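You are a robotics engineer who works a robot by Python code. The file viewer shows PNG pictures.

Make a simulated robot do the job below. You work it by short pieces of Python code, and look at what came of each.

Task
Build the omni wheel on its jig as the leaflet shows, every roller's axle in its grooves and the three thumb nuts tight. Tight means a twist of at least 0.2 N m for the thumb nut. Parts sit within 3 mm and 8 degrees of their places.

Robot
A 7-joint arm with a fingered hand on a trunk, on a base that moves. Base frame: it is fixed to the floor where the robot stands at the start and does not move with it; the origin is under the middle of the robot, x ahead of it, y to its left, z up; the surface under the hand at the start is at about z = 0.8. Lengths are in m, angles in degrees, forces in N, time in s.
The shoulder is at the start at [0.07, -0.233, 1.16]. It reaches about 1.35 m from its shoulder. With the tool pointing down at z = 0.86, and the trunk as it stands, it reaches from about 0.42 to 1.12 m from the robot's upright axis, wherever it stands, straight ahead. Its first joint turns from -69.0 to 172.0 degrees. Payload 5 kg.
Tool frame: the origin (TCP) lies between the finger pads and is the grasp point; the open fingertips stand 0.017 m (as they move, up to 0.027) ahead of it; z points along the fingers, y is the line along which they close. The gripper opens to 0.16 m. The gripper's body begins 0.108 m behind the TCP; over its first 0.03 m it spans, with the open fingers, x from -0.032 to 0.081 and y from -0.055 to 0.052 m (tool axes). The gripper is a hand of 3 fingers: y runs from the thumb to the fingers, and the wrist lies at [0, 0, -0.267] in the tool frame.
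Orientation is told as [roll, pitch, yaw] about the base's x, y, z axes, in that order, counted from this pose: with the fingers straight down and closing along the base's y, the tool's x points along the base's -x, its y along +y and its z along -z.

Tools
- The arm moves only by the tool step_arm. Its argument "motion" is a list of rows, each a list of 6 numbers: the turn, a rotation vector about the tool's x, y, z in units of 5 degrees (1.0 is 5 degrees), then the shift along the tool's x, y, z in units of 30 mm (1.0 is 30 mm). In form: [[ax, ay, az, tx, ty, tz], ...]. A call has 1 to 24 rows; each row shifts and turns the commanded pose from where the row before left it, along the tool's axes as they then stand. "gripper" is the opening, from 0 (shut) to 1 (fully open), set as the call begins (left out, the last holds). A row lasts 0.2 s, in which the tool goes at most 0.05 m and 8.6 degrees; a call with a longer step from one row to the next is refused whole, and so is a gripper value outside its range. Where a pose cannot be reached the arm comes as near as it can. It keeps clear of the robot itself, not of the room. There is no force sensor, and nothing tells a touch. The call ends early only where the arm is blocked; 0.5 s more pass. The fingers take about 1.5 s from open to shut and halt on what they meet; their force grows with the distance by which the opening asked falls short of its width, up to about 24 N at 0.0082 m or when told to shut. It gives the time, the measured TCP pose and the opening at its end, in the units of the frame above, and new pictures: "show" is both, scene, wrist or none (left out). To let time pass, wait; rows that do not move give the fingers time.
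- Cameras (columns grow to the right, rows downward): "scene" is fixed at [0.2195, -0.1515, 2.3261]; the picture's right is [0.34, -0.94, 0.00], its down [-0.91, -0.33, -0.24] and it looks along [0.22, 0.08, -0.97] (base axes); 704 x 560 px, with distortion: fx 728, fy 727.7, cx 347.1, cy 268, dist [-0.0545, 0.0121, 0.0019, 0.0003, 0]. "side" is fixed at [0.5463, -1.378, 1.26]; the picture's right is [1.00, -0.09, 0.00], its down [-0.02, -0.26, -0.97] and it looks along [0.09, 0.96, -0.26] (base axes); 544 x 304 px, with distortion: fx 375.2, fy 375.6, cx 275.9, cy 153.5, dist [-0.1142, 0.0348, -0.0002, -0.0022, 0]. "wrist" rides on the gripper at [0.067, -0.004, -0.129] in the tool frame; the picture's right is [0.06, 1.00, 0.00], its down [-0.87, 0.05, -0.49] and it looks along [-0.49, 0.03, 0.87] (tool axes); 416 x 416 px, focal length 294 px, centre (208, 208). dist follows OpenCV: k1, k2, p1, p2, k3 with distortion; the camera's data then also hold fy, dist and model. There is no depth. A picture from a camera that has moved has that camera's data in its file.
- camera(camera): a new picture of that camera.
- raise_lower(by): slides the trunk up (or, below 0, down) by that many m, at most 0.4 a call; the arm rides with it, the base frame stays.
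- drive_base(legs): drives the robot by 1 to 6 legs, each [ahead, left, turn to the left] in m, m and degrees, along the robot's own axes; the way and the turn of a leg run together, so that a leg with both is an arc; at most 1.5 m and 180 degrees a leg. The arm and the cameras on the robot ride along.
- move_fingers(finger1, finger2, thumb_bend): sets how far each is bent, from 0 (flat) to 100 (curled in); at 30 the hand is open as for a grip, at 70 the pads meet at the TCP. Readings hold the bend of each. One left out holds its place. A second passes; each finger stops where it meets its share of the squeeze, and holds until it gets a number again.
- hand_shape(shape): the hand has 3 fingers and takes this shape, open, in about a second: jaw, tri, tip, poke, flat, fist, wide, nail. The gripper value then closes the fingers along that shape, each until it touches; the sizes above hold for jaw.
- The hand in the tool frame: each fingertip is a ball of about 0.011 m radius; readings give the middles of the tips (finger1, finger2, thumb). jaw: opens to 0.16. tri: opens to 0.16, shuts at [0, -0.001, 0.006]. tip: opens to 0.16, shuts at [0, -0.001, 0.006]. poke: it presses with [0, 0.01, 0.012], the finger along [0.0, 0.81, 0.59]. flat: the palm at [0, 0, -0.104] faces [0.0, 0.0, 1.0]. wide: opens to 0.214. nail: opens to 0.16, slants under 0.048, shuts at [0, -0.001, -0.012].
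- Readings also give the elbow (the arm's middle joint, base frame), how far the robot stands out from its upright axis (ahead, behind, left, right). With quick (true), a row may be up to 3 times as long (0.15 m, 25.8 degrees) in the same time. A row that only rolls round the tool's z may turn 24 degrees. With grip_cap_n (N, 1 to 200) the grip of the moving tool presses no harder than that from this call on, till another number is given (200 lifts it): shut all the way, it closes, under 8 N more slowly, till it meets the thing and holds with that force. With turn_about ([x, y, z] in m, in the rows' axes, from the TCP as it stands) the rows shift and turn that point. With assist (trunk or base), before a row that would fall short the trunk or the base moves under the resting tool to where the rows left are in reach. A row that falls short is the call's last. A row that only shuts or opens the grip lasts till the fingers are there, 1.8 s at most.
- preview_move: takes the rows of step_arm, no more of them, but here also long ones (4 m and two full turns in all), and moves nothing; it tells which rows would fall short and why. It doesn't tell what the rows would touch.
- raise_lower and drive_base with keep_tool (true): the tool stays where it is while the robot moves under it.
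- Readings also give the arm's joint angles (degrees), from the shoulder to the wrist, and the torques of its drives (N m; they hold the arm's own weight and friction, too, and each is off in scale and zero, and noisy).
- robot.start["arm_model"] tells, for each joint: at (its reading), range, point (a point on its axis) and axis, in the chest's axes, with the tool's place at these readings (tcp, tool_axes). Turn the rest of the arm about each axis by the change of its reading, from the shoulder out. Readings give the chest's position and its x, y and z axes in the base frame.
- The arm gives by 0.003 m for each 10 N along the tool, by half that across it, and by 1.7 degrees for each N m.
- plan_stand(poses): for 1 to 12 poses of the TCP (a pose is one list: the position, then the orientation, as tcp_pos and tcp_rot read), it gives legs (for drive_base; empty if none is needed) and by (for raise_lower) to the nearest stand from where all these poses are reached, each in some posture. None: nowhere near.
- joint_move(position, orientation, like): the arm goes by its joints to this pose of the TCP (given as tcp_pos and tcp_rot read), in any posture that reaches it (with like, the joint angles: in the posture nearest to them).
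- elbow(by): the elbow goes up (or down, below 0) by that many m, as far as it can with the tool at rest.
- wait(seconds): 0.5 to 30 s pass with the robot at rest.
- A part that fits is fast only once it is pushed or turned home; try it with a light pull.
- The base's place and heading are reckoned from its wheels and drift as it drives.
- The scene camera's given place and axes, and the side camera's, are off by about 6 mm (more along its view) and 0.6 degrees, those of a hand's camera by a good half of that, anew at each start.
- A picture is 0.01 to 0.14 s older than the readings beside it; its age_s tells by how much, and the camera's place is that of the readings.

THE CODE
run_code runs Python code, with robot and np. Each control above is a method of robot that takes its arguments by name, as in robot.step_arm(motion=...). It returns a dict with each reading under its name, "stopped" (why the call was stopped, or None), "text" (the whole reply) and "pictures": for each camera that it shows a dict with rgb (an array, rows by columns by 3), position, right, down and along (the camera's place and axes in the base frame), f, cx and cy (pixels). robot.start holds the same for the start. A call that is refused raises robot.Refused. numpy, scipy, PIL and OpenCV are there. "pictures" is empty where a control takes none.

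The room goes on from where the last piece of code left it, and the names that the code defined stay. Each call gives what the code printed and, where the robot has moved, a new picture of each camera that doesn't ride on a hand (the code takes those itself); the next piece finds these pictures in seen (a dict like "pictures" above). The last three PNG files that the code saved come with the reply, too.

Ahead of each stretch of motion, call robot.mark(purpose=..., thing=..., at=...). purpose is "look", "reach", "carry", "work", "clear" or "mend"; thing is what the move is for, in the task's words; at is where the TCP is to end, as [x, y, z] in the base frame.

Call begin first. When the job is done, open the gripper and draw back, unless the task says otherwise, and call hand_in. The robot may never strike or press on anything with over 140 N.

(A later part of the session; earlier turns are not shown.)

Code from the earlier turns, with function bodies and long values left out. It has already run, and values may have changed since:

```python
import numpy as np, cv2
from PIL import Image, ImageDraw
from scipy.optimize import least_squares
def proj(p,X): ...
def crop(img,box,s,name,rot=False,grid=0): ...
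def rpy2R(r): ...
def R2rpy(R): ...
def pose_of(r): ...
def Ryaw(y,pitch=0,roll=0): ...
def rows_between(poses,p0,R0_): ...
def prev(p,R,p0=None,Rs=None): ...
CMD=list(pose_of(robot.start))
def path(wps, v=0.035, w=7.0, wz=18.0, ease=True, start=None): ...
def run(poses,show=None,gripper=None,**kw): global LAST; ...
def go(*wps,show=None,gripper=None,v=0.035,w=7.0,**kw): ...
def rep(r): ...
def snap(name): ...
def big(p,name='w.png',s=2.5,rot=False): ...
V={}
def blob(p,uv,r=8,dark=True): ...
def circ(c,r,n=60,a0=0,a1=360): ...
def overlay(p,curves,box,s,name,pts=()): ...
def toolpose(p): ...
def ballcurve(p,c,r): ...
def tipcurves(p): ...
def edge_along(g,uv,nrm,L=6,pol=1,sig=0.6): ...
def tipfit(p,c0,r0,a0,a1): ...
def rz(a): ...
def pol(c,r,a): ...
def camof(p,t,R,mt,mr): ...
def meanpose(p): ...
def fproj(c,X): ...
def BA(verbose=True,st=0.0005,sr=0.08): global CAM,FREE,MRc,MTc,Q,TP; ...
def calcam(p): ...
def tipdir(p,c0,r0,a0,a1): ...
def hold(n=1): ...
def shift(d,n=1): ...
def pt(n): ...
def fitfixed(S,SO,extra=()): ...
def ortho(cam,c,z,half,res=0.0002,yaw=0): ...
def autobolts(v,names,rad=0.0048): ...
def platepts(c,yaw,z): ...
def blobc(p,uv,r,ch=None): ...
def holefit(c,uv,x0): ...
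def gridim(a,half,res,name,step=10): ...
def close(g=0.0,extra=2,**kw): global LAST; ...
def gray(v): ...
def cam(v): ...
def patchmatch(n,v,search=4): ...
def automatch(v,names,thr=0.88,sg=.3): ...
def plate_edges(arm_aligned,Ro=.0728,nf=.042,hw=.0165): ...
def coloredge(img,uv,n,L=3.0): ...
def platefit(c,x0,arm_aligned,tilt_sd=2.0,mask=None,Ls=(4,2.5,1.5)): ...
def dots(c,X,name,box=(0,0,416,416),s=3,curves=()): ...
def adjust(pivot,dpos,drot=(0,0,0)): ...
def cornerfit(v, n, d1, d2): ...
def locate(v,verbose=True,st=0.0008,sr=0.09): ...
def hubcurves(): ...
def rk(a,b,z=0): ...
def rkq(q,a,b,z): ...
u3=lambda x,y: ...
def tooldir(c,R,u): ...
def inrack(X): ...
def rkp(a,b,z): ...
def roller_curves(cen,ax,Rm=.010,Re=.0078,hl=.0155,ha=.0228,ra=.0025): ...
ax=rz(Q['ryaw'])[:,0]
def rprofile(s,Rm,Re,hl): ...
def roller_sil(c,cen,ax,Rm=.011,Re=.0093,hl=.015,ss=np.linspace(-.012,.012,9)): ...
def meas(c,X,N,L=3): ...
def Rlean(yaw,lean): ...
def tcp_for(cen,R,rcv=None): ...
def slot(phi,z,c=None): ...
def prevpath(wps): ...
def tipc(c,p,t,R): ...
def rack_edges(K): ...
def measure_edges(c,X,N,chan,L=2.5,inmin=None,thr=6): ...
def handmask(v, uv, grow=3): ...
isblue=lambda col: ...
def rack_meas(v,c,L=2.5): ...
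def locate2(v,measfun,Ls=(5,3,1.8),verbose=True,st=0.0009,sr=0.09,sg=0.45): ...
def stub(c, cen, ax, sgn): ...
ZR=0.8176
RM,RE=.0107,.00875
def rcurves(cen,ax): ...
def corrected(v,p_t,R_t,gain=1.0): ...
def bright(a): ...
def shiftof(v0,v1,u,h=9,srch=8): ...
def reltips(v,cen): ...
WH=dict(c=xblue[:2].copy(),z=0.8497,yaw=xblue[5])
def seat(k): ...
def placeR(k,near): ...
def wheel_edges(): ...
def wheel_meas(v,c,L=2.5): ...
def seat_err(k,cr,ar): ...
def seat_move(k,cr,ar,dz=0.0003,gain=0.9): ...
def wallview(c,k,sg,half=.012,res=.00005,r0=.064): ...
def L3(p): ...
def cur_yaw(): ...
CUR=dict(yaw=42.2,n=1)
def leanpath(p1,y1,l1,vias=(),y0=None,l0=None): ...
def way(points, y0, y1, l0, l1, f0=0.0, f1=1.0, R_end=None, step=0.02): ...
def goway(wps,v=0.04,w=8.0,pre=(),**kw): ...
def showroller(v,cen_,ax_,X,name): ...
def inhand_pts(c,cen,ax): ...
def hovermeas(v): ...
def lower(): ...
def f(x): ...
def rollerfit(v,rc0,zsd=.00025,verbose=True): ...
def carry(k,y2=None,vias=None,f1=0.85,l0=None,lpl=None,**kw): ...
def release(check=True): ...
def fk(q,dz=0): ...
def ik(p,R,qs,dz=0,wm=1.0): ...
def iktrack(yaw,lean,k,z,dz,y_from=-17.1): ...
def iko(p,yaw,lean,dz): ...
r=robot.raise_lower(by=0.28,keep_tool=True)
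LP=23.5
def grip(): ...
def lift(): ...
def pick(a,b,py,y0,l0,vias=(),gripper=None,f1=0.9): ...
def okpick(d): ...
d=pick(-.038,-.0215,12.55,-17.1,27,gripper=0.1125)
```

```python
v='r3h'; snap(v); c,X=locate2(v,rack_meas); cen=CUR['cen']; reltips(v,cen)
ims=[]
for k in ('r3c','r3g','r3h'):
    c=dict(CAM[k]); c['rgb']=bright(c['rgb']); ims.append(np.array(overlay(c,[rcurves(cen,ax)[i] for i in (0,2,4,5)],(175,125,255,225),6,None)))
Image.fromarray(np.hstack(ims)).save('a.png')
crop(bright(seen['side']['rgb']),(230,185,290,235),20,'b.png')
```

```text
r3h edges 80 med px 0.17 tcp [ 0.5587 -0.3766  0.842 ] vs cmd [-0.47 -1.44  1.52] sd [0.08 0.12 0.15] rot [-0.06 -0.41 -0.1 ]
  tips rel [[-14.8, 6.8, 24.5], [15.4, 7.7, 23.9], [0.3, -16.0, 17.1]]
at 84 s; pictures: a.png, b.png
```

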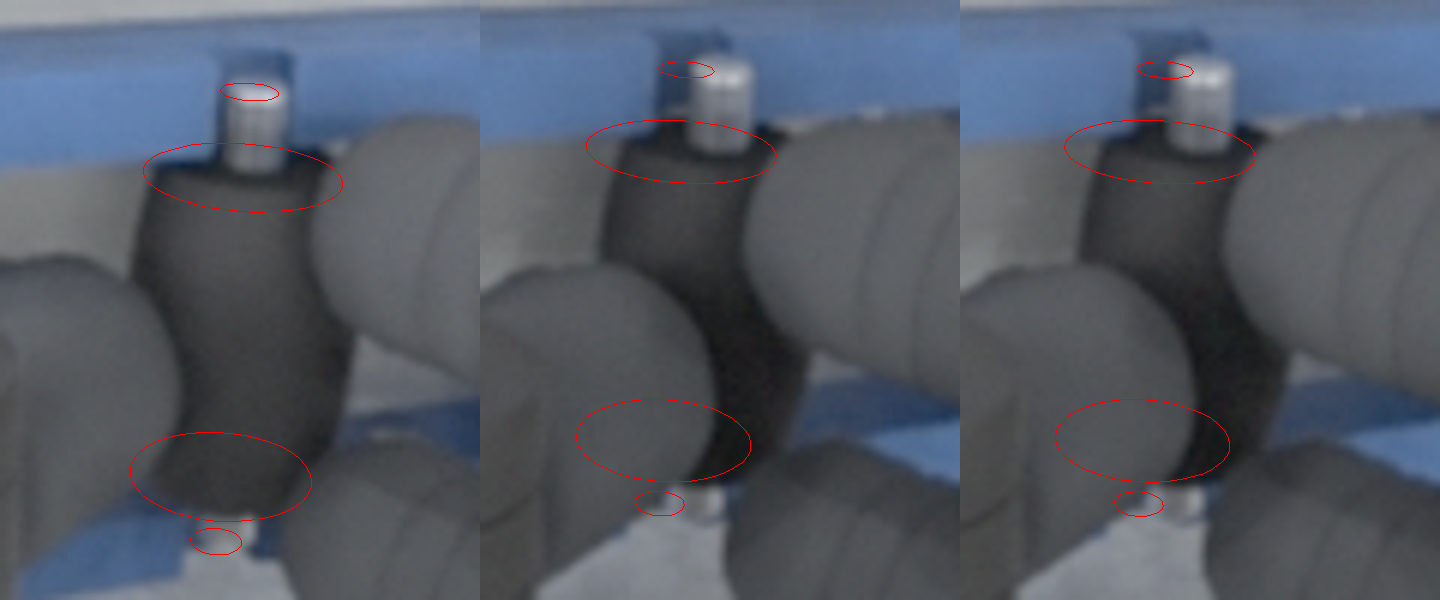

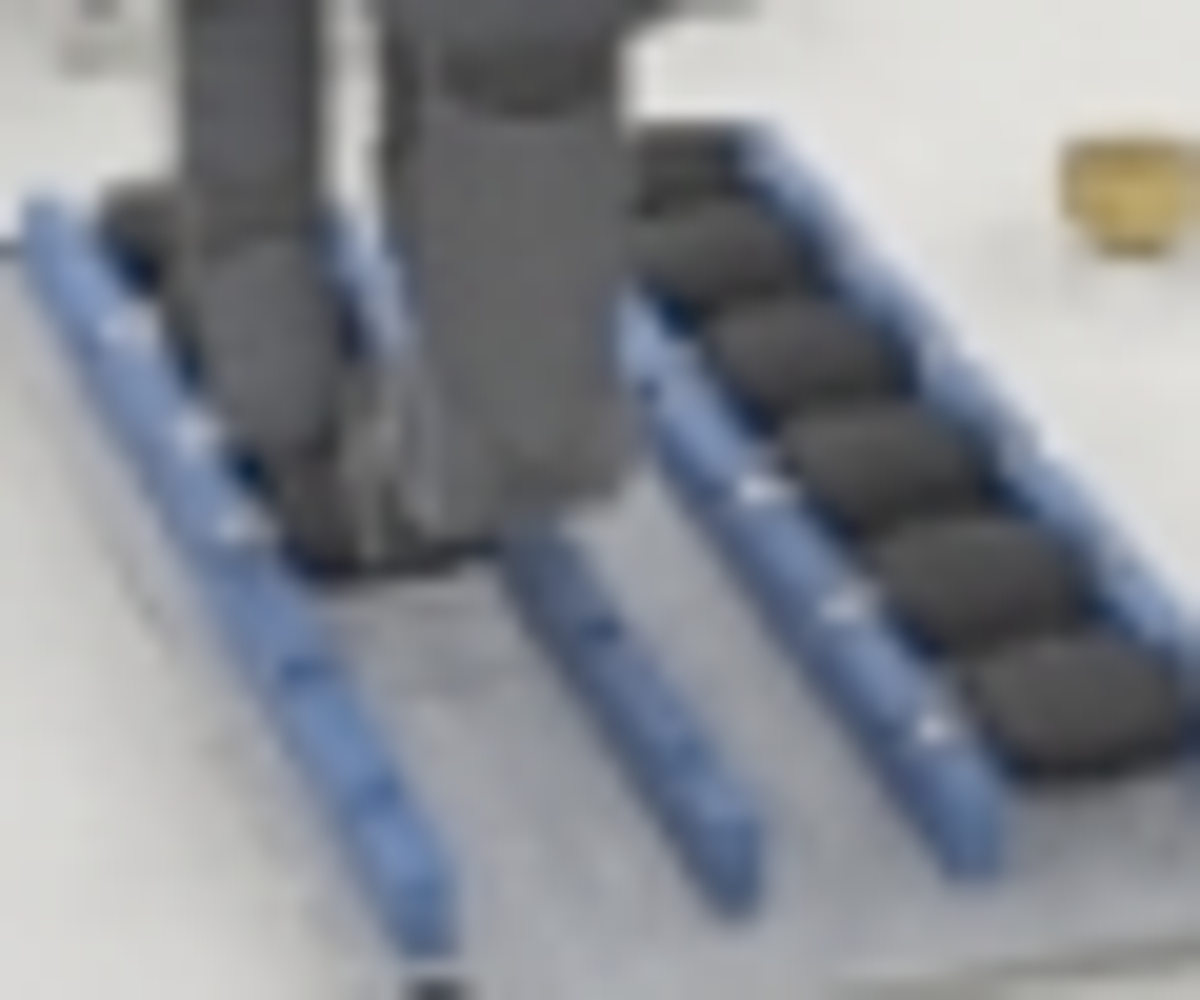

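```python
robot.mark(purpose='mend',thing='roller',at=L3(CUR['pk']))
r=run(hold(3),gripper=0.1125); rep(r); v='r3i'; snap(v); c,X=locate2(v,rack_meas); reltips(v,cen)
c=dict(c); c['rgb']=bright(c['rgb']); overlay(c,rcurves(cen,ax),(150,115,280,235),8,'a.png')
```

```text
t 85.5 tcp [0.5595, -0.3752, 0.8414] [23.2, -0.1, 12.5] err mm [ 0.3 -0.   1. ] w 0.0184 bend [66.0, 66.0, 65.0]
  tips [[0.0155, 0.019, 0.0059], [-0.0144, 0.0194, 0.0062], [-0.0008, -0.0211, 0.0051]]
  q [88.0, 67.6, -122.7, 111.3, -46.7, 7.5, 27.2] tau [20.96, 1.21, 11.46, 5.85, 0.53, 0.8, 0.06]
r3i edges 89 med px 0.18 tcp [ 0.559  -0.3765  0.8419] vs cmd [-0.17 -1.27  1.44] sd [0.08 0.12 0.16] rot [-0.02 -0.34 -0.06]
  tips rel [[-14.9, 13.5, 26.3], [15.0, 14.0, 26.3], [1.4, -23.6, 11.3]]
at 86 s; pictures: scene, side, a.png
```

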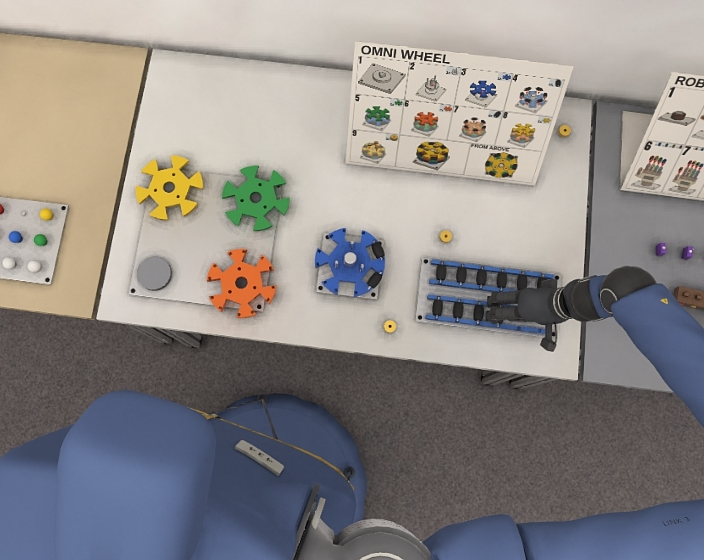

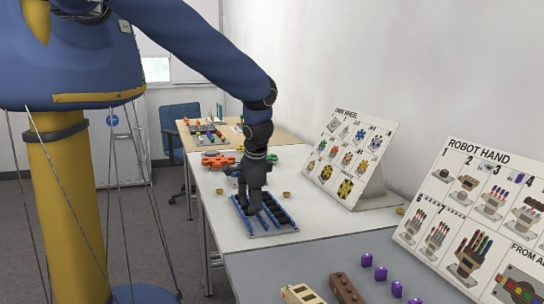

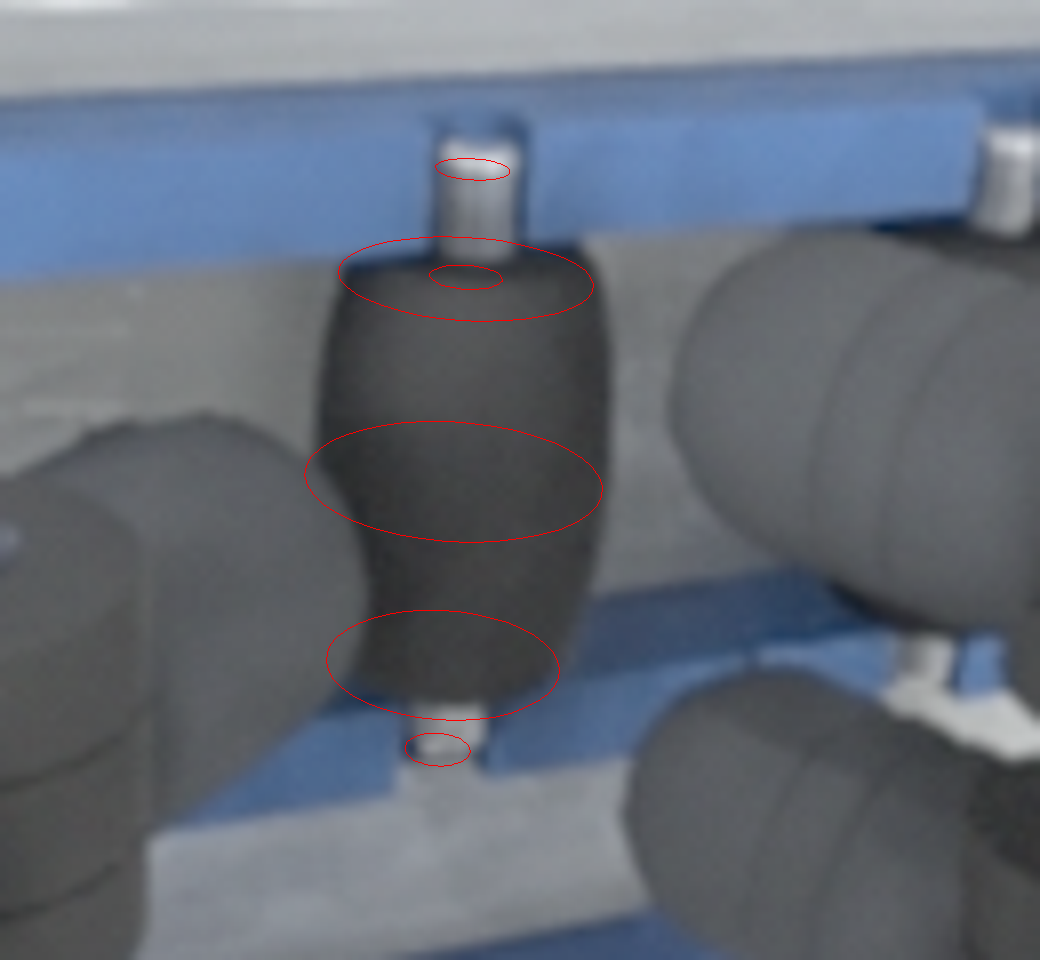

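```python
LP=23.0; RC=np.array([0,0.00076,0.0158]); R1=Rlean(12.55,LP)
def rackroller(v,cen0):
    # place of a roller that lies in the rack: side silhouettes and the near stub's end
    c=CAM[v]; xa=TP[v][1][:,0]; xa=ax*np.sign(xa@ax); lat=np.cross([0,0,1],ax); cen_=cen0.copy()
    y,e=stub(c,cen_,xa,1)
    if abs(e-.0226)<.003: cen_=cen_+xa*(e-.0226)
    ss=np.linspace(.003,.012,6); X,N=roller_sil(c,cen_,xa,RM,RE,ss=ss); e_,n,st=meas(c,X,N,L=2.5); ok=st>4
    s=least_squares(lambda x:((proj(c,X+lat*x[0]*1e-3)-e_)*n).sum(1)[ok]-x[1],[0,0],loss='cauchy',f_scale=.4); dy=float(np.clip(s.x[0],-.85,.85))
    print('  roller along',round((cen_-cen0)@xa*1000,2),'sideways',s.x.round(2),ok.sum()); return cen_+lat*dy*1e-3
slot0=rkp(-.038,-.0215,ZR); cen=rackroller('r3i',slot0); cen=(cen+slot0+ax*((cen-slot0)@ax))/2
pk=tcp_for(cen,R1); q,Rq=corrected('r3i',pk,R1,1.0); q=q-[0,0,.0004]
r=run([(q+[0,0,d],Rq) for d in (.005,.0015,0)]); v='r3j'; snap(v); c,X=locate2(v,rack_meas); d=(TP[v][0]-pk)*1000; print('  off target',d.round(2),'tau',r['joint torques']); reltips(v,cen)
CUR.update(cen=cen,pk=pk,name='r3y',slot=slot0)
def grip(N=10):
    n=CUR['name']; cen=CUR['cen']; r=close(grip_cap_n=N,extra=2); rep(r); v=n+'c'; snap(v); c,X=locate2(v,rack_meas); reltips(v,cen)
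    t,R=TP[v]; cr,ar=rollerfit(v,R.T@(cen-t)); CUR['rc']=R.T@(cr-t); wexp=12.6-1.4*(CUR['rc'][2]*1000-15.8); CUR['wex']=r['grip_width']*1000-wexp
    lat=np.cross([0,0,1],ax); CUR['lat']=(cr-CUR['slot'])@lat
    print('  width over expected',round(CUR['wex'],1),'in groove',round(CUR['lat']*1000,2))
    c=dict(c); c['rgb']=bright(c['rgb']); dots(c,inhand_pts(c,cr,ar)[0],'a.png',(160,125,270,230),6); CUR['w']=r['grip_width']; return CUR['wex']
if np.abs(d).max()<1.4: grip()
```

```text
roller along 0.9 sideways [ 0.5  -0.07] 12
r3j edges 80 med px 0.16 tcp [ 0.5575 -0.3773  0.8328] vs cmd [-0.24 -1.39  2.79] sd [0.08 0.13 0.16] rot [ 0.2  -0.   -0.09]
  off target [-0.07 -0.11  0.95] tau [20.1, 0.95, 11.63, 5.06, 0.44, 0.76, -0.03]
  tips rel [[-15.6, 12.8, 17.4], [14.3, 13.3, 17.1], [0.1, -24.8, 3.1]]
t 87.9 tcp [0.5583, -0.3758, 0.8307] [23.2, 0.4, 12.5] err mm [0.5 0.1 0.7] w 0.0113 bend [67.0, 67.0, 67.0]
  tips [[0.015, 0.0161, 0.0066], [-0.0153, 0.0176, 0.0067], [-0.0002, -0.0169, 0.0051]]
  q [87.0, 67.1, -122.8, 110.4, -46.3, 7.8, 26.9] tau [20.54, 1.47, 11.23, 5.3, 0.54, 0.04, 0.01]
r3yc edges 70 med px 0.14 tcp [ 0.5572 -0.3773  0.832 ] vs cmd [-0.52 -1.41  2.01] sd [0.09 0.14 0.15] rot [ 0.16  0.07 -0.1 ]
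  tips rel [[-15.4, 10.5, 14.8], [14.9, 11.9, 15.1], [-0.2, -20.4, 3.1]]
  roller in hand [-0.73  0.79 15.99] yaw,tilt,ds,db [-0.49  0.04 -0.09 -0.08] res [0.2, -0.4, -0.1, 0.1, 0.6, -0.0, -0.2, 0.0]
  width over expected -1.0 in groove 0.36
at 88 s; pictures: scene, side, a.png
```

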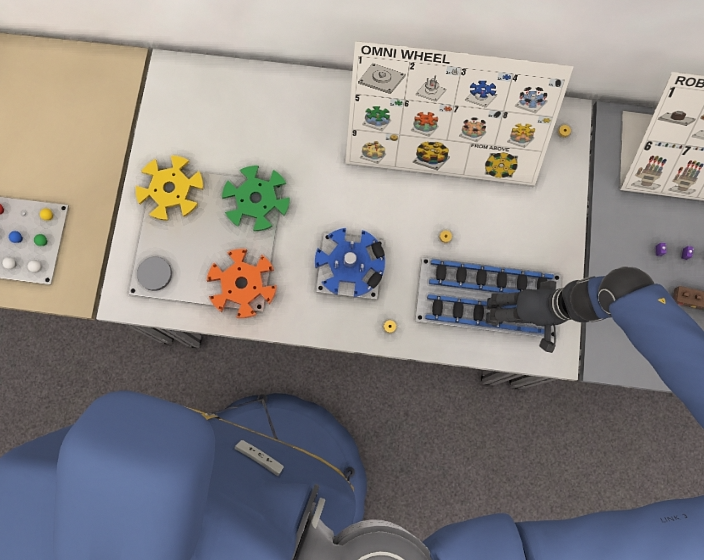

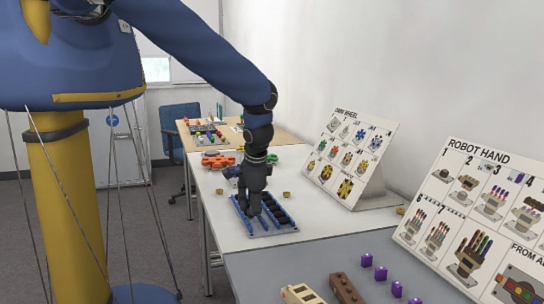

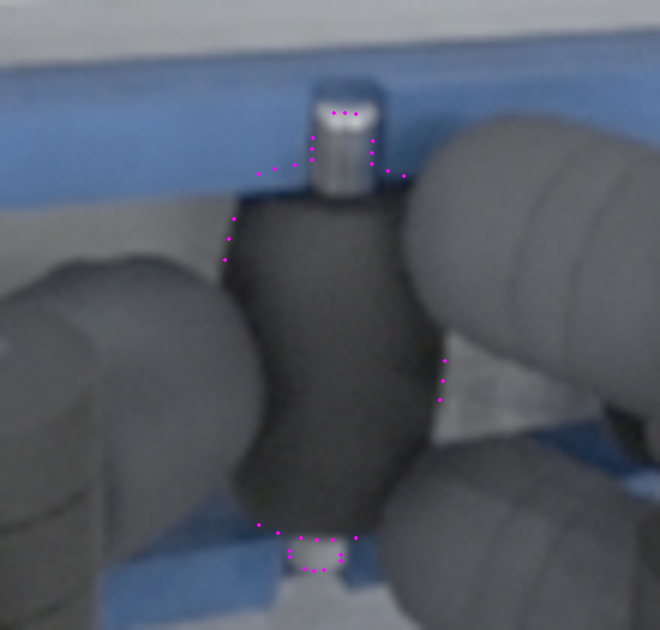

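```python
def lift():
    robot.mark(purpose='carry',thing='roller',at=L3(CUR['dest']))
    lat=np.cross([0,0,1],ax)*(-CUR['lat']*1.1)
    r=run([(CMD[0]+lat+[0,0,d],CMD[1].copy()) for d in (.0005,.0012,.0025,.0045,.008)]); rep(r); v=CUR['name']+'g'; snap(v); c,X=locate2(v,rack_meas)
    dw=(CUR['w']-r['grip_width'])*1000; rc0=CUR['rc'].copy(); rc0[2]+=max(dw-.3,0)/1.4*1e-3*.5
    cr,ar=rollerfit(v,rc0); CUR['rc']=TP[v][1].T@(cr-TP[v][0]); print('  width change',round(dw,1))
    c=dict(c); c['rgb']=bright(c['rgb']); dots(c,inhand_pts(c,cr,ar)[0],'a.png',(160,125,270,230),6); return dw<1.2 and r['grip_width']>.0098
if lift(): carry(0)
```

```text
t 89.4 tcp [0.5577, -0.3771, 0.8384] [23.2, 0.3, 12.5] err mm [-0.1 -0.8  0.4] w 0.0113 bend [67.0, 67.0, 67.0]
  tips [[0.015, 0.0161, 0.0066], [-0.0154, 0.0166, 0.006], [-0.0002, -0.0169, 0.0051]]
  q [87.4, 67.4, -122.4, 111.0, -47.0, 7.7, 27.2] tau [20.81, 1.13, 11.78, 5.01, 0.49, 0.83, 0.03]
r3yg edges 78 med px 0.14 tcp [ 0.5565 -0.377   0.8383] vs cmd [-1.3  -0.79  0.33] sd [0.08 0.14 0.17] rot [ 0.13 -0.01 -0.11]
  roller in hand [-0.38  0.27 15.95] yaw,tilt,ds,db [0.8  0.   0.68 0.05] res [-0.3, -0.9, -0.1, None, 0.1, -0.0, -0.3, -0.0]
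  width change 0.0
t 92.8 tcp [0.623, -0.0267, 0.8734] [25.0, 0.0, 102.6] err mm [ 0.6 -1.1 -1.4] w 0.0102 bend [67.0, 67.0, 67.0]
  tips [[0.015, 0.0161, 0.0066], [-0.0155, 0.0168, 0.0061], [-0.0002, -0.0169, 0.0051]]
  q [94.3, 11.4, -126.5, 93.3, -64.2, 25.0, -23.7] tau [37.41, 1.13, 11.57, 2.55, -0.19, 1.03, -0.01]
r3yd edges 77 med px 0.16 tcp [ 0.6234 -0.0268  0.8747] vs cmd [ 0.97 -1.23 -0.1 ] sd [0.16 0.14 0.2 ] rot [-0.04  0.    0.03]
  roller in hand [-0.39  0.21 15.99] yaw,tilt,ds,db [ 0.63 -0.04 -0.07  0.06] res [-0.1, 0.1, 0.2, -0.6, -0.2, 0.2, 0.2, 0.1]
  radial,along,up,yaw,tilt [ 0.7  -1.41 13.34 -0.56 -0.27]
at 93 s; pictures: scene, side, a.png, b.png
```

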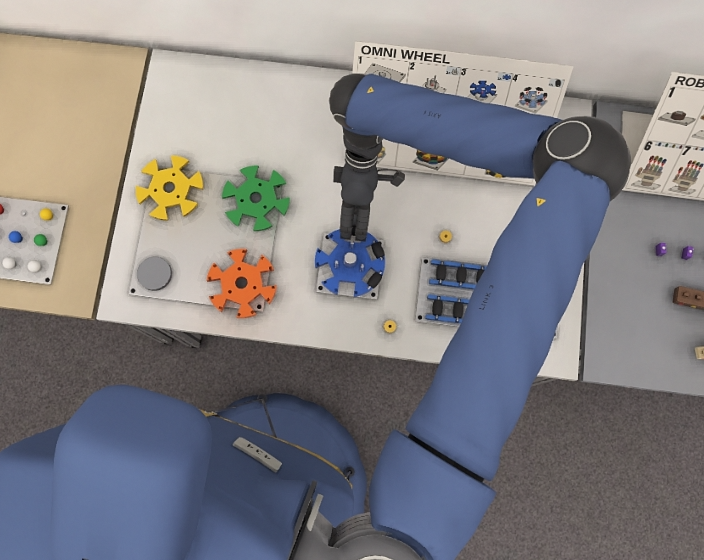

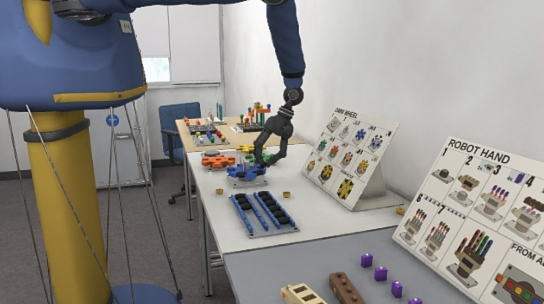

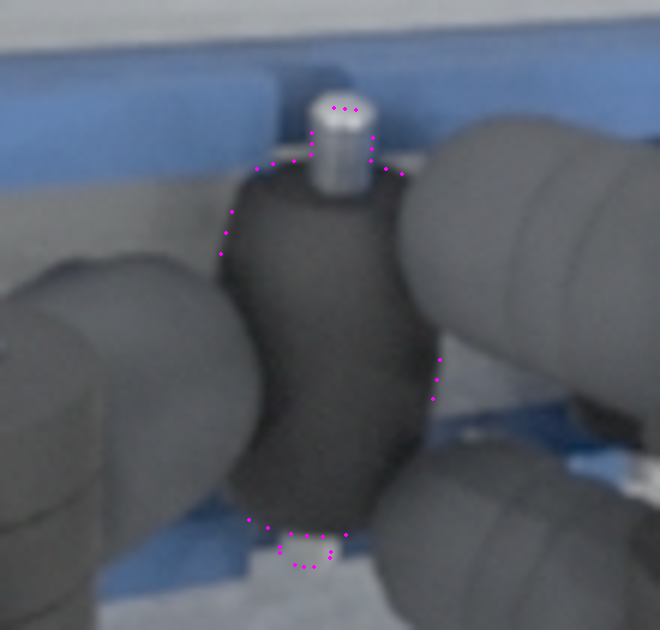

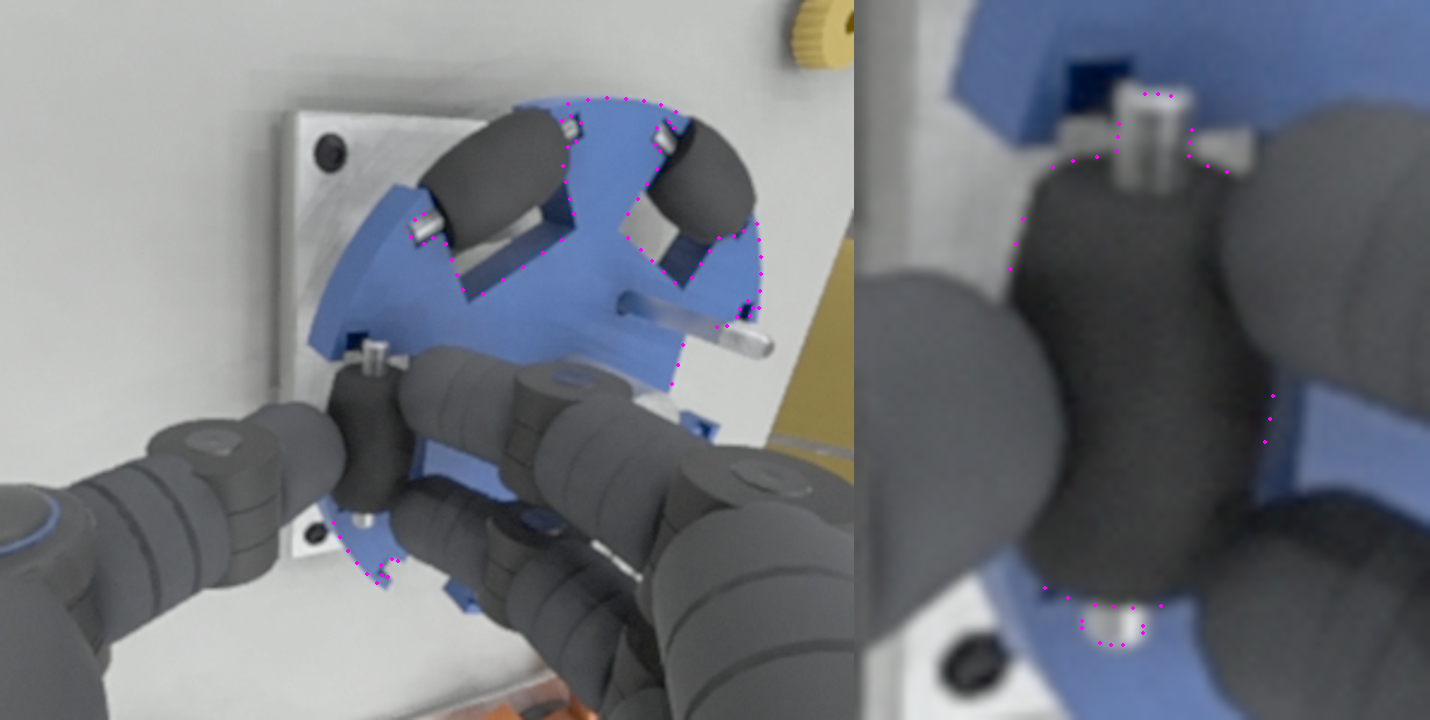

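```python
lower()
```

```text
t 94.0 tcp [0.6208, -0.0238, 0.8602] [25.1, 0.1, 103.1] err mm [-0.7  0.7 -1.2] w 0.0103 bend [67.0, 67.0, 67.0]
  tips [[0.015, 0.0161, 0.0066], [-0.0155, 0.0168, 0.0061], [-0.0002, -0.0169, 0.0051]]
  q [93.3, 10.9, -126.9, 92.4, -63.9, 24.6, -24.4] tau [35.94, -0.77, 11.37, 2.56, -0.16, 0.91, -0.04]
r3ye edges 82 med px 0.17 tcp [ 0.6228 -0.0251  0.8622] vs cmd [ 1.27 -0.59  0.78] sd [0.14 0.1  0.18] rot [-0.08  0.08 -0.23]
  by hand pose: radial,along,up [0.47 0.44 0.8 ]
at 94 s; pictures: scene, side, c.png
```

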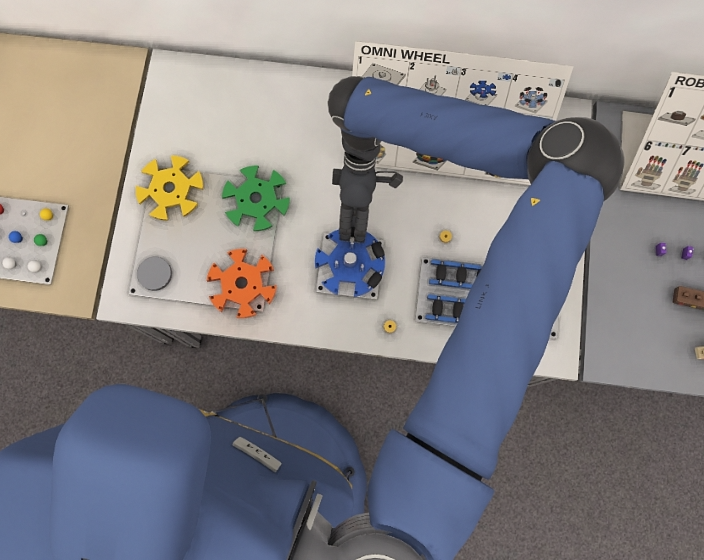

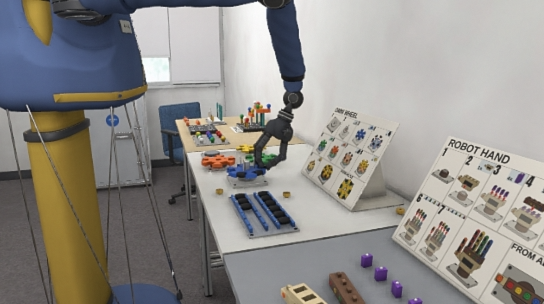

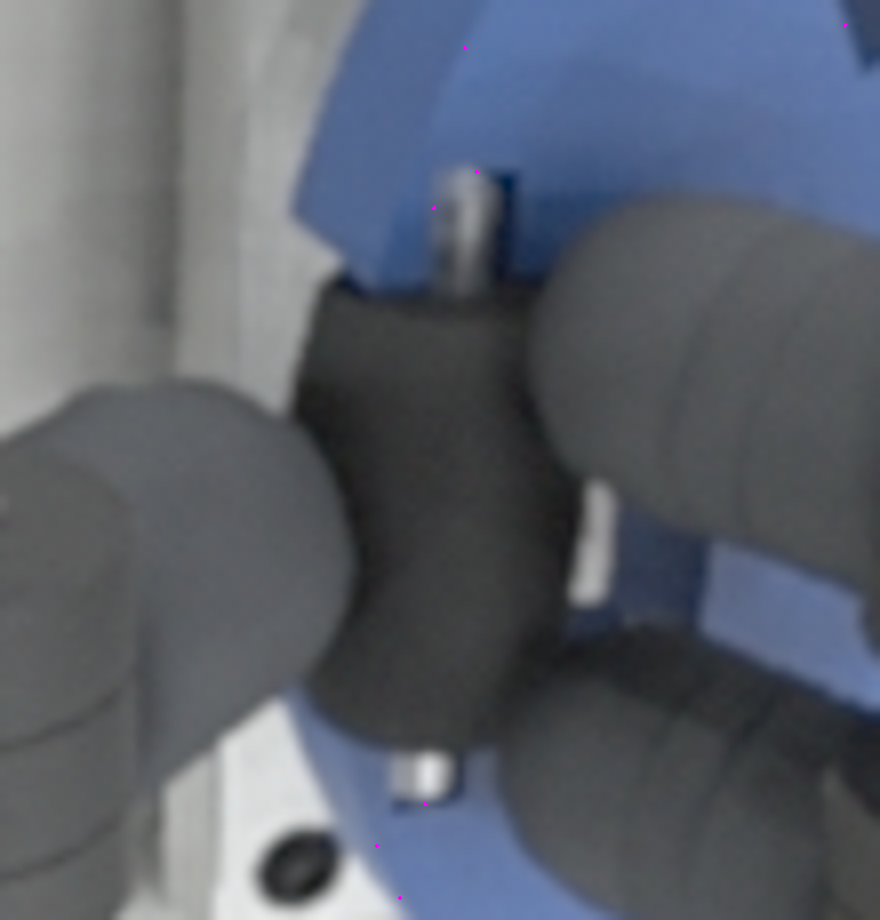

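```python
def release(g=0.1125):
    out=CUR['out']; p0=CMD[0].copy(); Rr=CMD[1].copy(); k=CUR['k']
    robot.mark(purpose='clear',thing='roller',at=L3(p0+out*.012+[0,0,.025]))
    r=run(hold(3)+[(p0+[0,0,.004],Rr),(p0+out*.004+[0,0,.014],Rr),(p0+out*.012+[0,0,.025],Rr)],gripper=g); v=CUR['name']+'f'; snap(v)
    c,X=locate2(v,wheel_meas); c=dict(c); c['rgb']=bright(c['rgb']); dots(c,X,'c.png',(150,95,300,245),5,curves=rcurves(seat(k),pol([0,0,0],1,WH['yaw']+60*k+90)))
def pick(a,b,py,y0,l0,vias=(),gripper=None,f1=0.9):
    CUR['n']+=1; n='r%d'%CUR['n']; R1=Rlean(py,LP); sl=rkp(a,b,ZR); pk=tcp_for(sl,R1)
    robot.mark(purpose='reach',thing='roller',at=L3(pk))
    r=goway(way(list(vias)+[pk+[0,0,.045],pk+[0,0,.018]],y0,py,l0,LP,0.03,f1),gripper=gripper); rep(r)
    if r['stopped']: return None
    v=n+'a'; snap(v); c,X=locate2(v,rack_meas); cen=rackroller(v,sl); cen=(cen+sl+ax*((cen-sl)@ax))/2
    pk=tcp_for(cen,R1); q,Rq=corrected(v,pk,R1,0.9); q=q-[0,0,.0003]
    r=run([(q+[0,0,d],Rq) for d in (.011,.005,.0015,0)]); v=n+'b'; snap(v); c,X=locate2(v,rack_meas); d=(TP[v][0]-pk)*1000; print('  off target',d.round(2),'tau',r['joint torques']); reltips(v,cen)
    CUR.update(cen=cen,pk=pk,py=py,name=n,d=d,X=X,slot=sl); return d
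def okpick(d): return d is not None and abs(d[0])<1.4 and abs(d[1])<1.4 and -0.5<d[2]<1.35
release()
CUR['n']=3; CUR['dest']=tcp_for(seat(1),Rlean(162.9,25))
d=pick(.038,.1075,192.55,102.9,25,vias=[(0.645,-0.12,0.895)])
if okpick(d): grip()
elif d is not None: showroller(CUR['name']+'b',CUR['cen'],ax,CUR['X'],'a.png')
```

```text
r3yf edges 100 med px 0.23 tcp [ 0.6336 -0.022   0.8866] vs cmd [ 0.34 -0.22  0.2 ] sd [0.16 0.12 0.24] rot [-0.13 -0.09 -0.34]
t 99.6 tcp [0.6019, -0.2224, 0.8514] [23.0, 0.4, -167.4] err mm [ 0.2 -1.1  1.6] w 0.0156 bend [65.0, 65.0, 66.0]
  tips [[0.0144, 0.0191, 0.007], [-0.0149, 0.0197, 0.0067], [0.0002, -0.0208, 0.0047]]
  q [97.4, 18.2, -137.3, 115.7, -69.0, -15.8, -97.1] tau [32.47, -0.25, 8.6, 4.44, -0.73, -0.07, -0.04]
r4a edges 72 med px 0.13 tcp [ 0.6023 -0.2219  0.8511] vs cmd [ 0.64 -0.55  1.29] sd [0.15 0.17 0.22] rot [ 0.11 -0.22  0.07]
  roller along 0.53 sideways [-0.02  0.12] 12
r4b edges 54 med px 0.1 tcp [ 0.6031 -0.2205  0.832 ] vs cmd [1.47 0.28 1.58] sd [0.15 0.16 0.19] rot [0.25 0.02 0.16]
  off target [0.9  0.77 0.12] tau [31.04, 1.03, 8.03, 4.28, -0.58, -0.05, -0.03]
  tips rel [[15.5, -12.9, 15.3], [-13.8, -13.3, 15.9], [0.6, 23.4, 3.4]]
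t 102.4 tcp [0.6024, -0.2211, 0.8315] [23.4, -0.1, -167.4] err mm [ 0.8 -0.3  1.1] w 0.0103 bend [67.0, 66.0, 67.0]
  tips [[0.015, 0.017, 0.0067], [-0.0153, 0.0174, 0.0059], [0.0001, -0.0168, 0.0042]]
  q [95.6, 17.4, -137.7, 113.8, -68.8, -16.2, -97.6] tau [30.19, -1.84, 8.7, 4.7, 0.33, 0.11, 0.14]
r4c edges 51 med px 0.14 tcp [ 0.6032 -0.221   0.8319] vs cmd [ 1.52 -0.25  1.52] sd [0.16 0.19 0.2 ] rot [-0.34 -0.12  0.21]
  tips rel [[16.0, -11.3, 14.9], [-14.3, -11.4, 15.9], [1.0, 20.7, 3.8]]
  roller in hand [-1.7   0.7  15.84] yaw,tilt,ds,db [ 0.45 -0.02  0.9  -0.01] res [0.0, -0.3, -0.1, None, 0.2, -0.0, -0.2, 0.0]
  width over expected -2.2 in groove -0.05
at 102 s; pictures: scene, side, c.png, a.png
```

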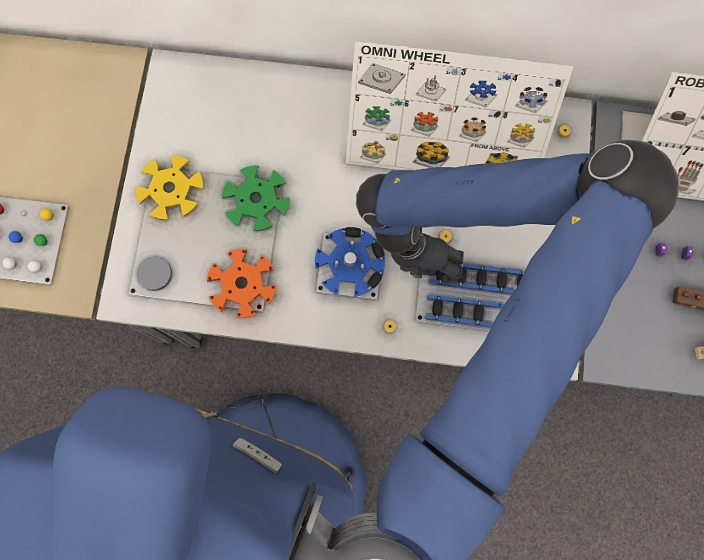

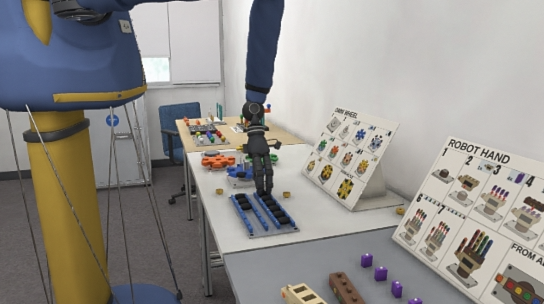

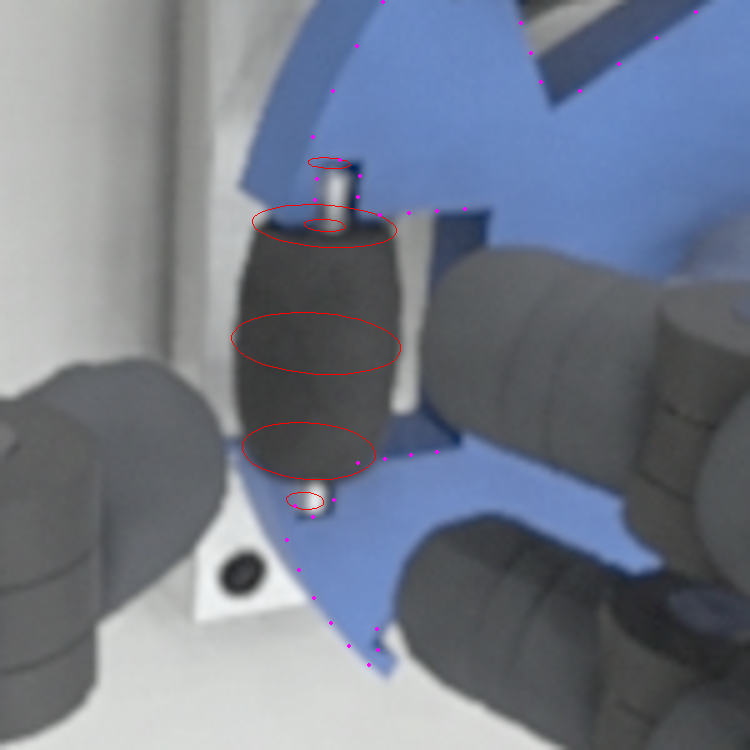

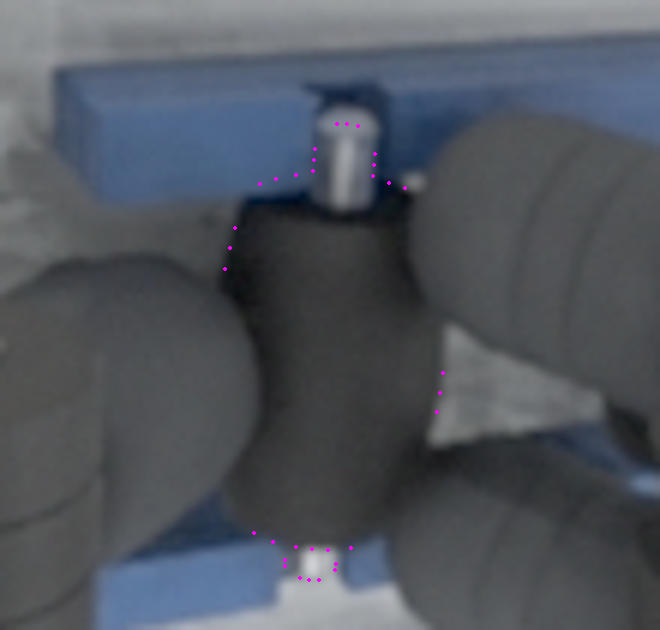

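```python
def lift():
    robot.mark(purpose='carry',thing='roller',at=L3(CUR['dest']))
    lat=np.cross([0,0,1],ax)*(-CUR['lat']*1.1); n=CUR['name']
    r=run([(CMD[0]+lat+[0,0,d],CMD[1].copy()) for d in (.0005,.0012,.0025,.0045,.008)]); rep(r); v=n+'g'; snap(v); c,X=locate2(v,rack_meas)
    a=shiftof(n+'c',v,(160,184),10,6)[0]-shiftof(n+'c',v,(287,219),8,6)[0]; dw=a*0.48
    rc0=CUR['rc'].copy(); rc0[2]+=max(dw-.2,0)/1.4*1e-3
    cr,ar=rollerfit(v,rc0); CUR['rc']=TP[v][1].T@(cr-TP[v][0]); print('  tips closed by mm',round(dw,2))
    c=dict(c); c['rgb']=bright(c['rgb']); dots(c,inhand_pts(c,cr,ar)[0],'a.png',(160,125,270,230),6); return abs(dw)<1.0 and r['grip_width']>.009
for a_,b_ in [('r3yc','r3yg'),('r3c','r3g'),('r1j','r1k')]: print(shiftof(a_,b_,(160,184),10,12),shiftof(a_,b_,(287,219),8,12))
if lift(): carry(1,vias=[(0.597,-0.14,0.93),(0.587,-0.02,0.94),(0.58,0.04,0.92)])
```

```text
[-0.5  -0.29] [-1.54 -0.24]
[7.34 1.58] [-5.88 -0.16]
[-0.02  0.05] [ 0.04 -0.13]
t 104.4 tcp [0.6022, -0.2219, 0.8375] [23.1, -0.1, -167.4] err mm [ 0.6 -1.2 -0.9] w 0.0087 bend [68.0, 67.0, 67.0]
  tips [[0.0154, 0.0143, 0.007], [-0.0153, 0.0165, 0.0066], [0.0001, -0.0168, 0.0042]]
  q [96.1, 17.8, -137.5, 114.5, -68.9, -16.0, -97.5] tau [32.79, 0.1, 8.16, 4.52, -0.74, -0.09, -0.06]
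r4g edges 50 med px 0.13 tcp [ 0.6021 -0.2211  0.8379] vs cmd [ 0.45 -0.44 -0.46] sd [0.18 0.19 0.21] rot [-0.02 -0.06  0.18]
  roller in hand [-1.32  0.24 16.73] yaw,tilt,ds,db [1.23 0.02 0.51 0.04] res [0.9, 0.2, -0.2, 1.3, 0.0, -0.1, -0.1, -0.3]
  tips closed by mm 1.49
at 104 s; pictures: scene, side, a.png
```

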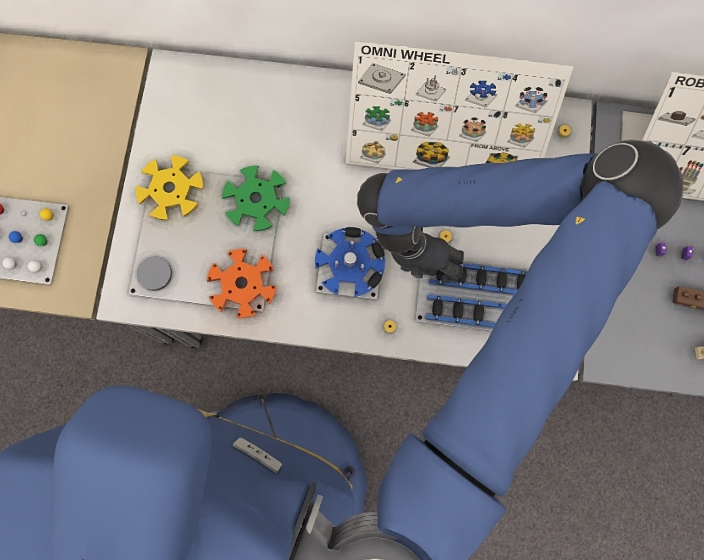

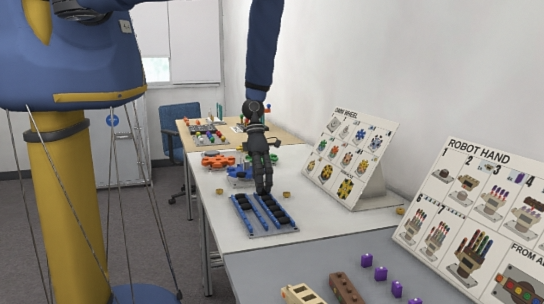

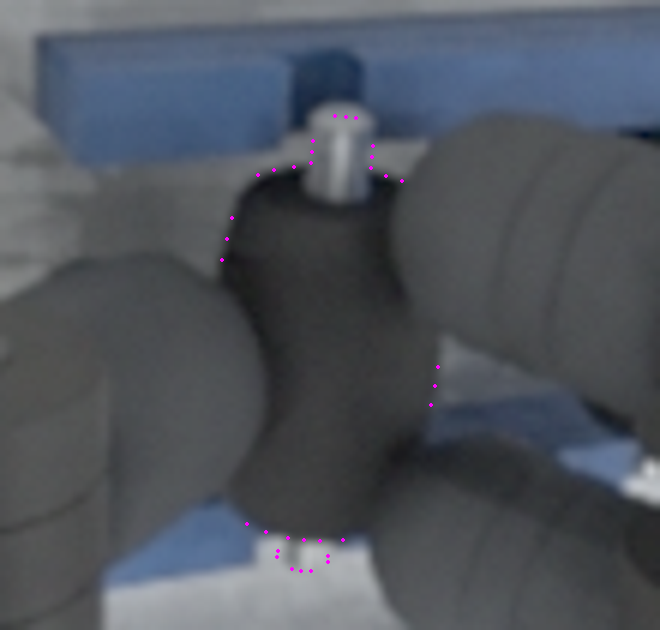

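```python
import inspect
snap('r4h')
print(shiftof('r4g','r4h',(160,184),10,6),shiftof('r4g','r4h',(287,219),8,6),shiftof('r4g','r4h',(215,175),12,6))
print(CUR['rc'], CMD[0], V['r4h'].keys())
from PIL import Image
Image.fromarray(bright(V['r4h']['rgb'])).resize((832,832),Image.LANCZOS).save('b.png')
```

```text
[ 0.12 -0.02] [0.01 0.02] [-0.07 -0.18]
[-0.0013  0.0002  0.0167] [ 0.6016 -0.2207  0.8384] dict_keys(['position', 'right', 'down', 'along', 'f', 'cx', 'cy', 'age_s', 'rgb', 'tcp_pos', 'tcp_rot', 'fingertips', 'grip_width', 'joint angles', 'cmd'])
at 104 s; pictures: b.png
```

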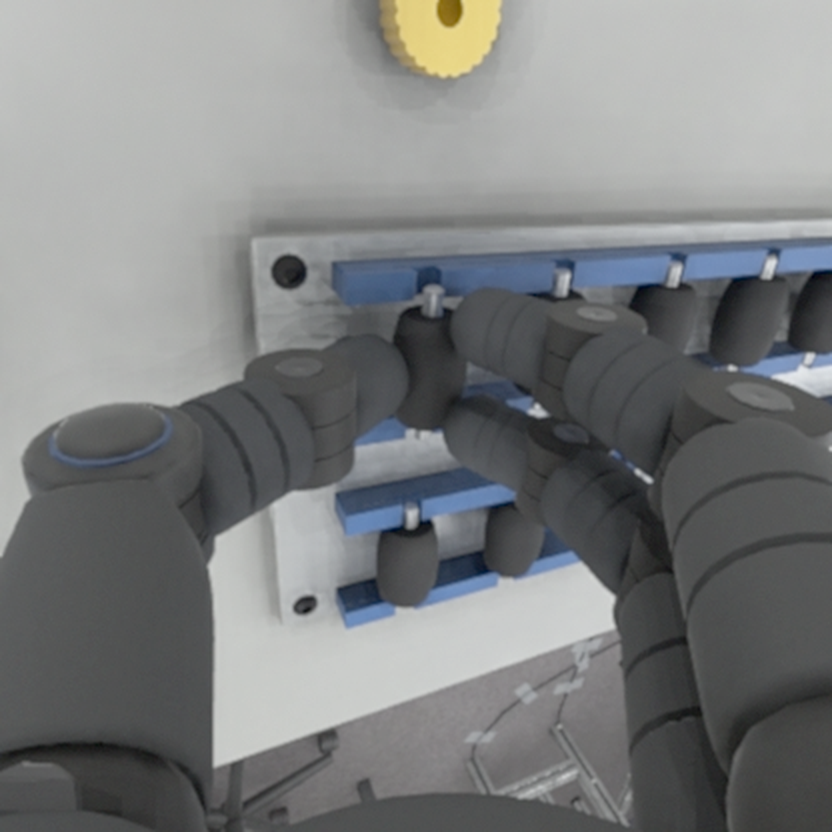

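```python
r=robot.wait(seconds=2.0); print(r['grip_width'])
snap('r4i')
print(shiftof('r4h','r4i',(160,184),10,6),shiftof('r4h','r4i',(287,219),8,6),shiftof('r4h','r4i',(215,152),6,6),shiftof('r4h','r4i',(144,135),8,6))
print(V['r4h']['fingertips'],V['r4i']['fingertips'])
Image.fromarray(bright(V['r4i']['rgb'])).resize((832,832),Image.LANCZOS).save('b.png')
```

```text
0.0087
[-0.05  0.07] [-0.02  0.02] [-0.01 -0.18] [-0.42 -0.43]
[[0.0154, 0.0143, 0.007], [-0.0153, 0.0165, 0.0066], [0.0001, -0.0168, 0.0042]] [[0.0154, 0.0143, 0.007], [-0.0153, 0.0165, 0.0066], [0.0001, -0.0168, 0.0042]]
at 106 s; pictures: scene, side, b.png
```

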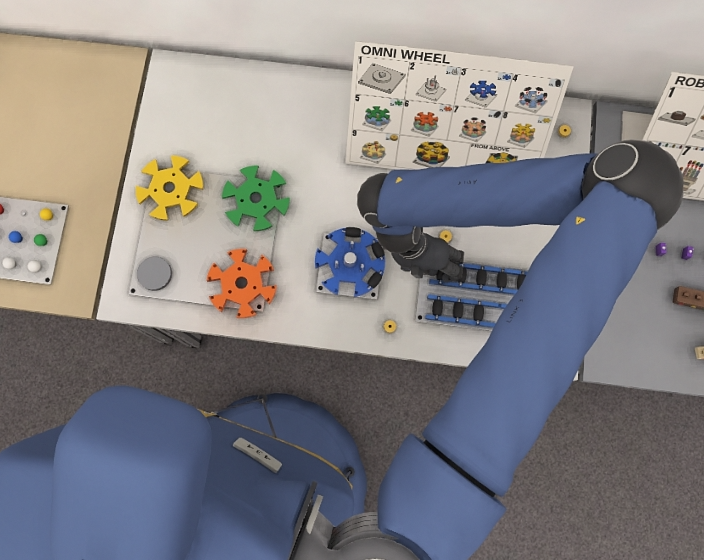

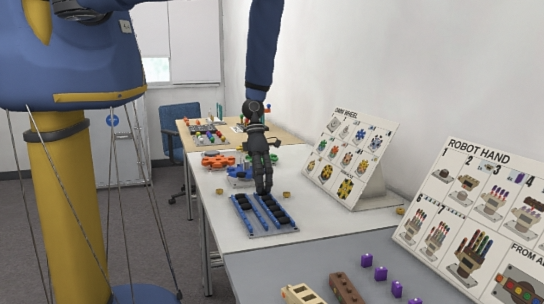

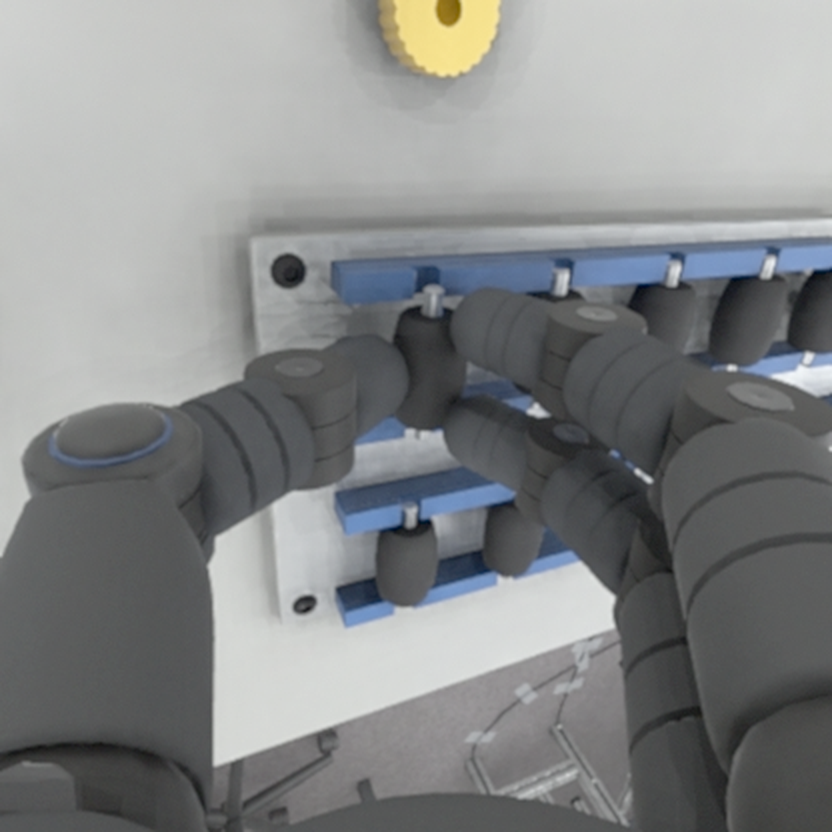

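```python
robot.mark(purpose='carry',thing='roller',at=L3(CUR['dest']))
print(CUR['dest'],seat(1))
e=carry(1,vias=[(0.597,-0.14,0.93),(0.587,-0.02,0.94),(0.58,0.04,0.92)])
```

```text
[0.5742 0.0271 0.861 ] [0.572  0.0201 0.847 ]
t 109.0 tcp [0.5733, 0.0268, 0.8774] [25.0, 0.0, 162.8] err mm [-2.1  0.1  1.8] w 0.0086 bend [67.0, 67.0, 67.0]
  tips [[0.0154, 0.0143, 0.007], [-0.0153, 0.0165, 0.0066], [0.0001, -0.0168, 0.0042]]
  q [97.4, -5.1, -129.2, 100.3, -71.7, 12.7, -62.4] tau [33.25, 1.36, 10.95, 1.58, -0.78, 0.45, 0.1]
r4d edges 74 med px 0.19 tcp [0.5744 0.0264 0.8771] vs cmd [-1.05 -0.33  1.57] sd [0.14 0.14 0.2 ] rot [-0.07  0.01 -0.1 ]
  roller in hand [-1.26  0.31 16.72] yaw,tilt,ds,db [ 0.68 -0.02 -0.07 -0.03] res [-0.2, 0.5, 0.3, -0.4, -0.3, 0.2, 0.0, -1.1]
  radial,along,up,yaw,tilt [-0.7   0.86 15.12 -0.72 -0.28]
at 109 s; pictures: scene, side, b.png
```

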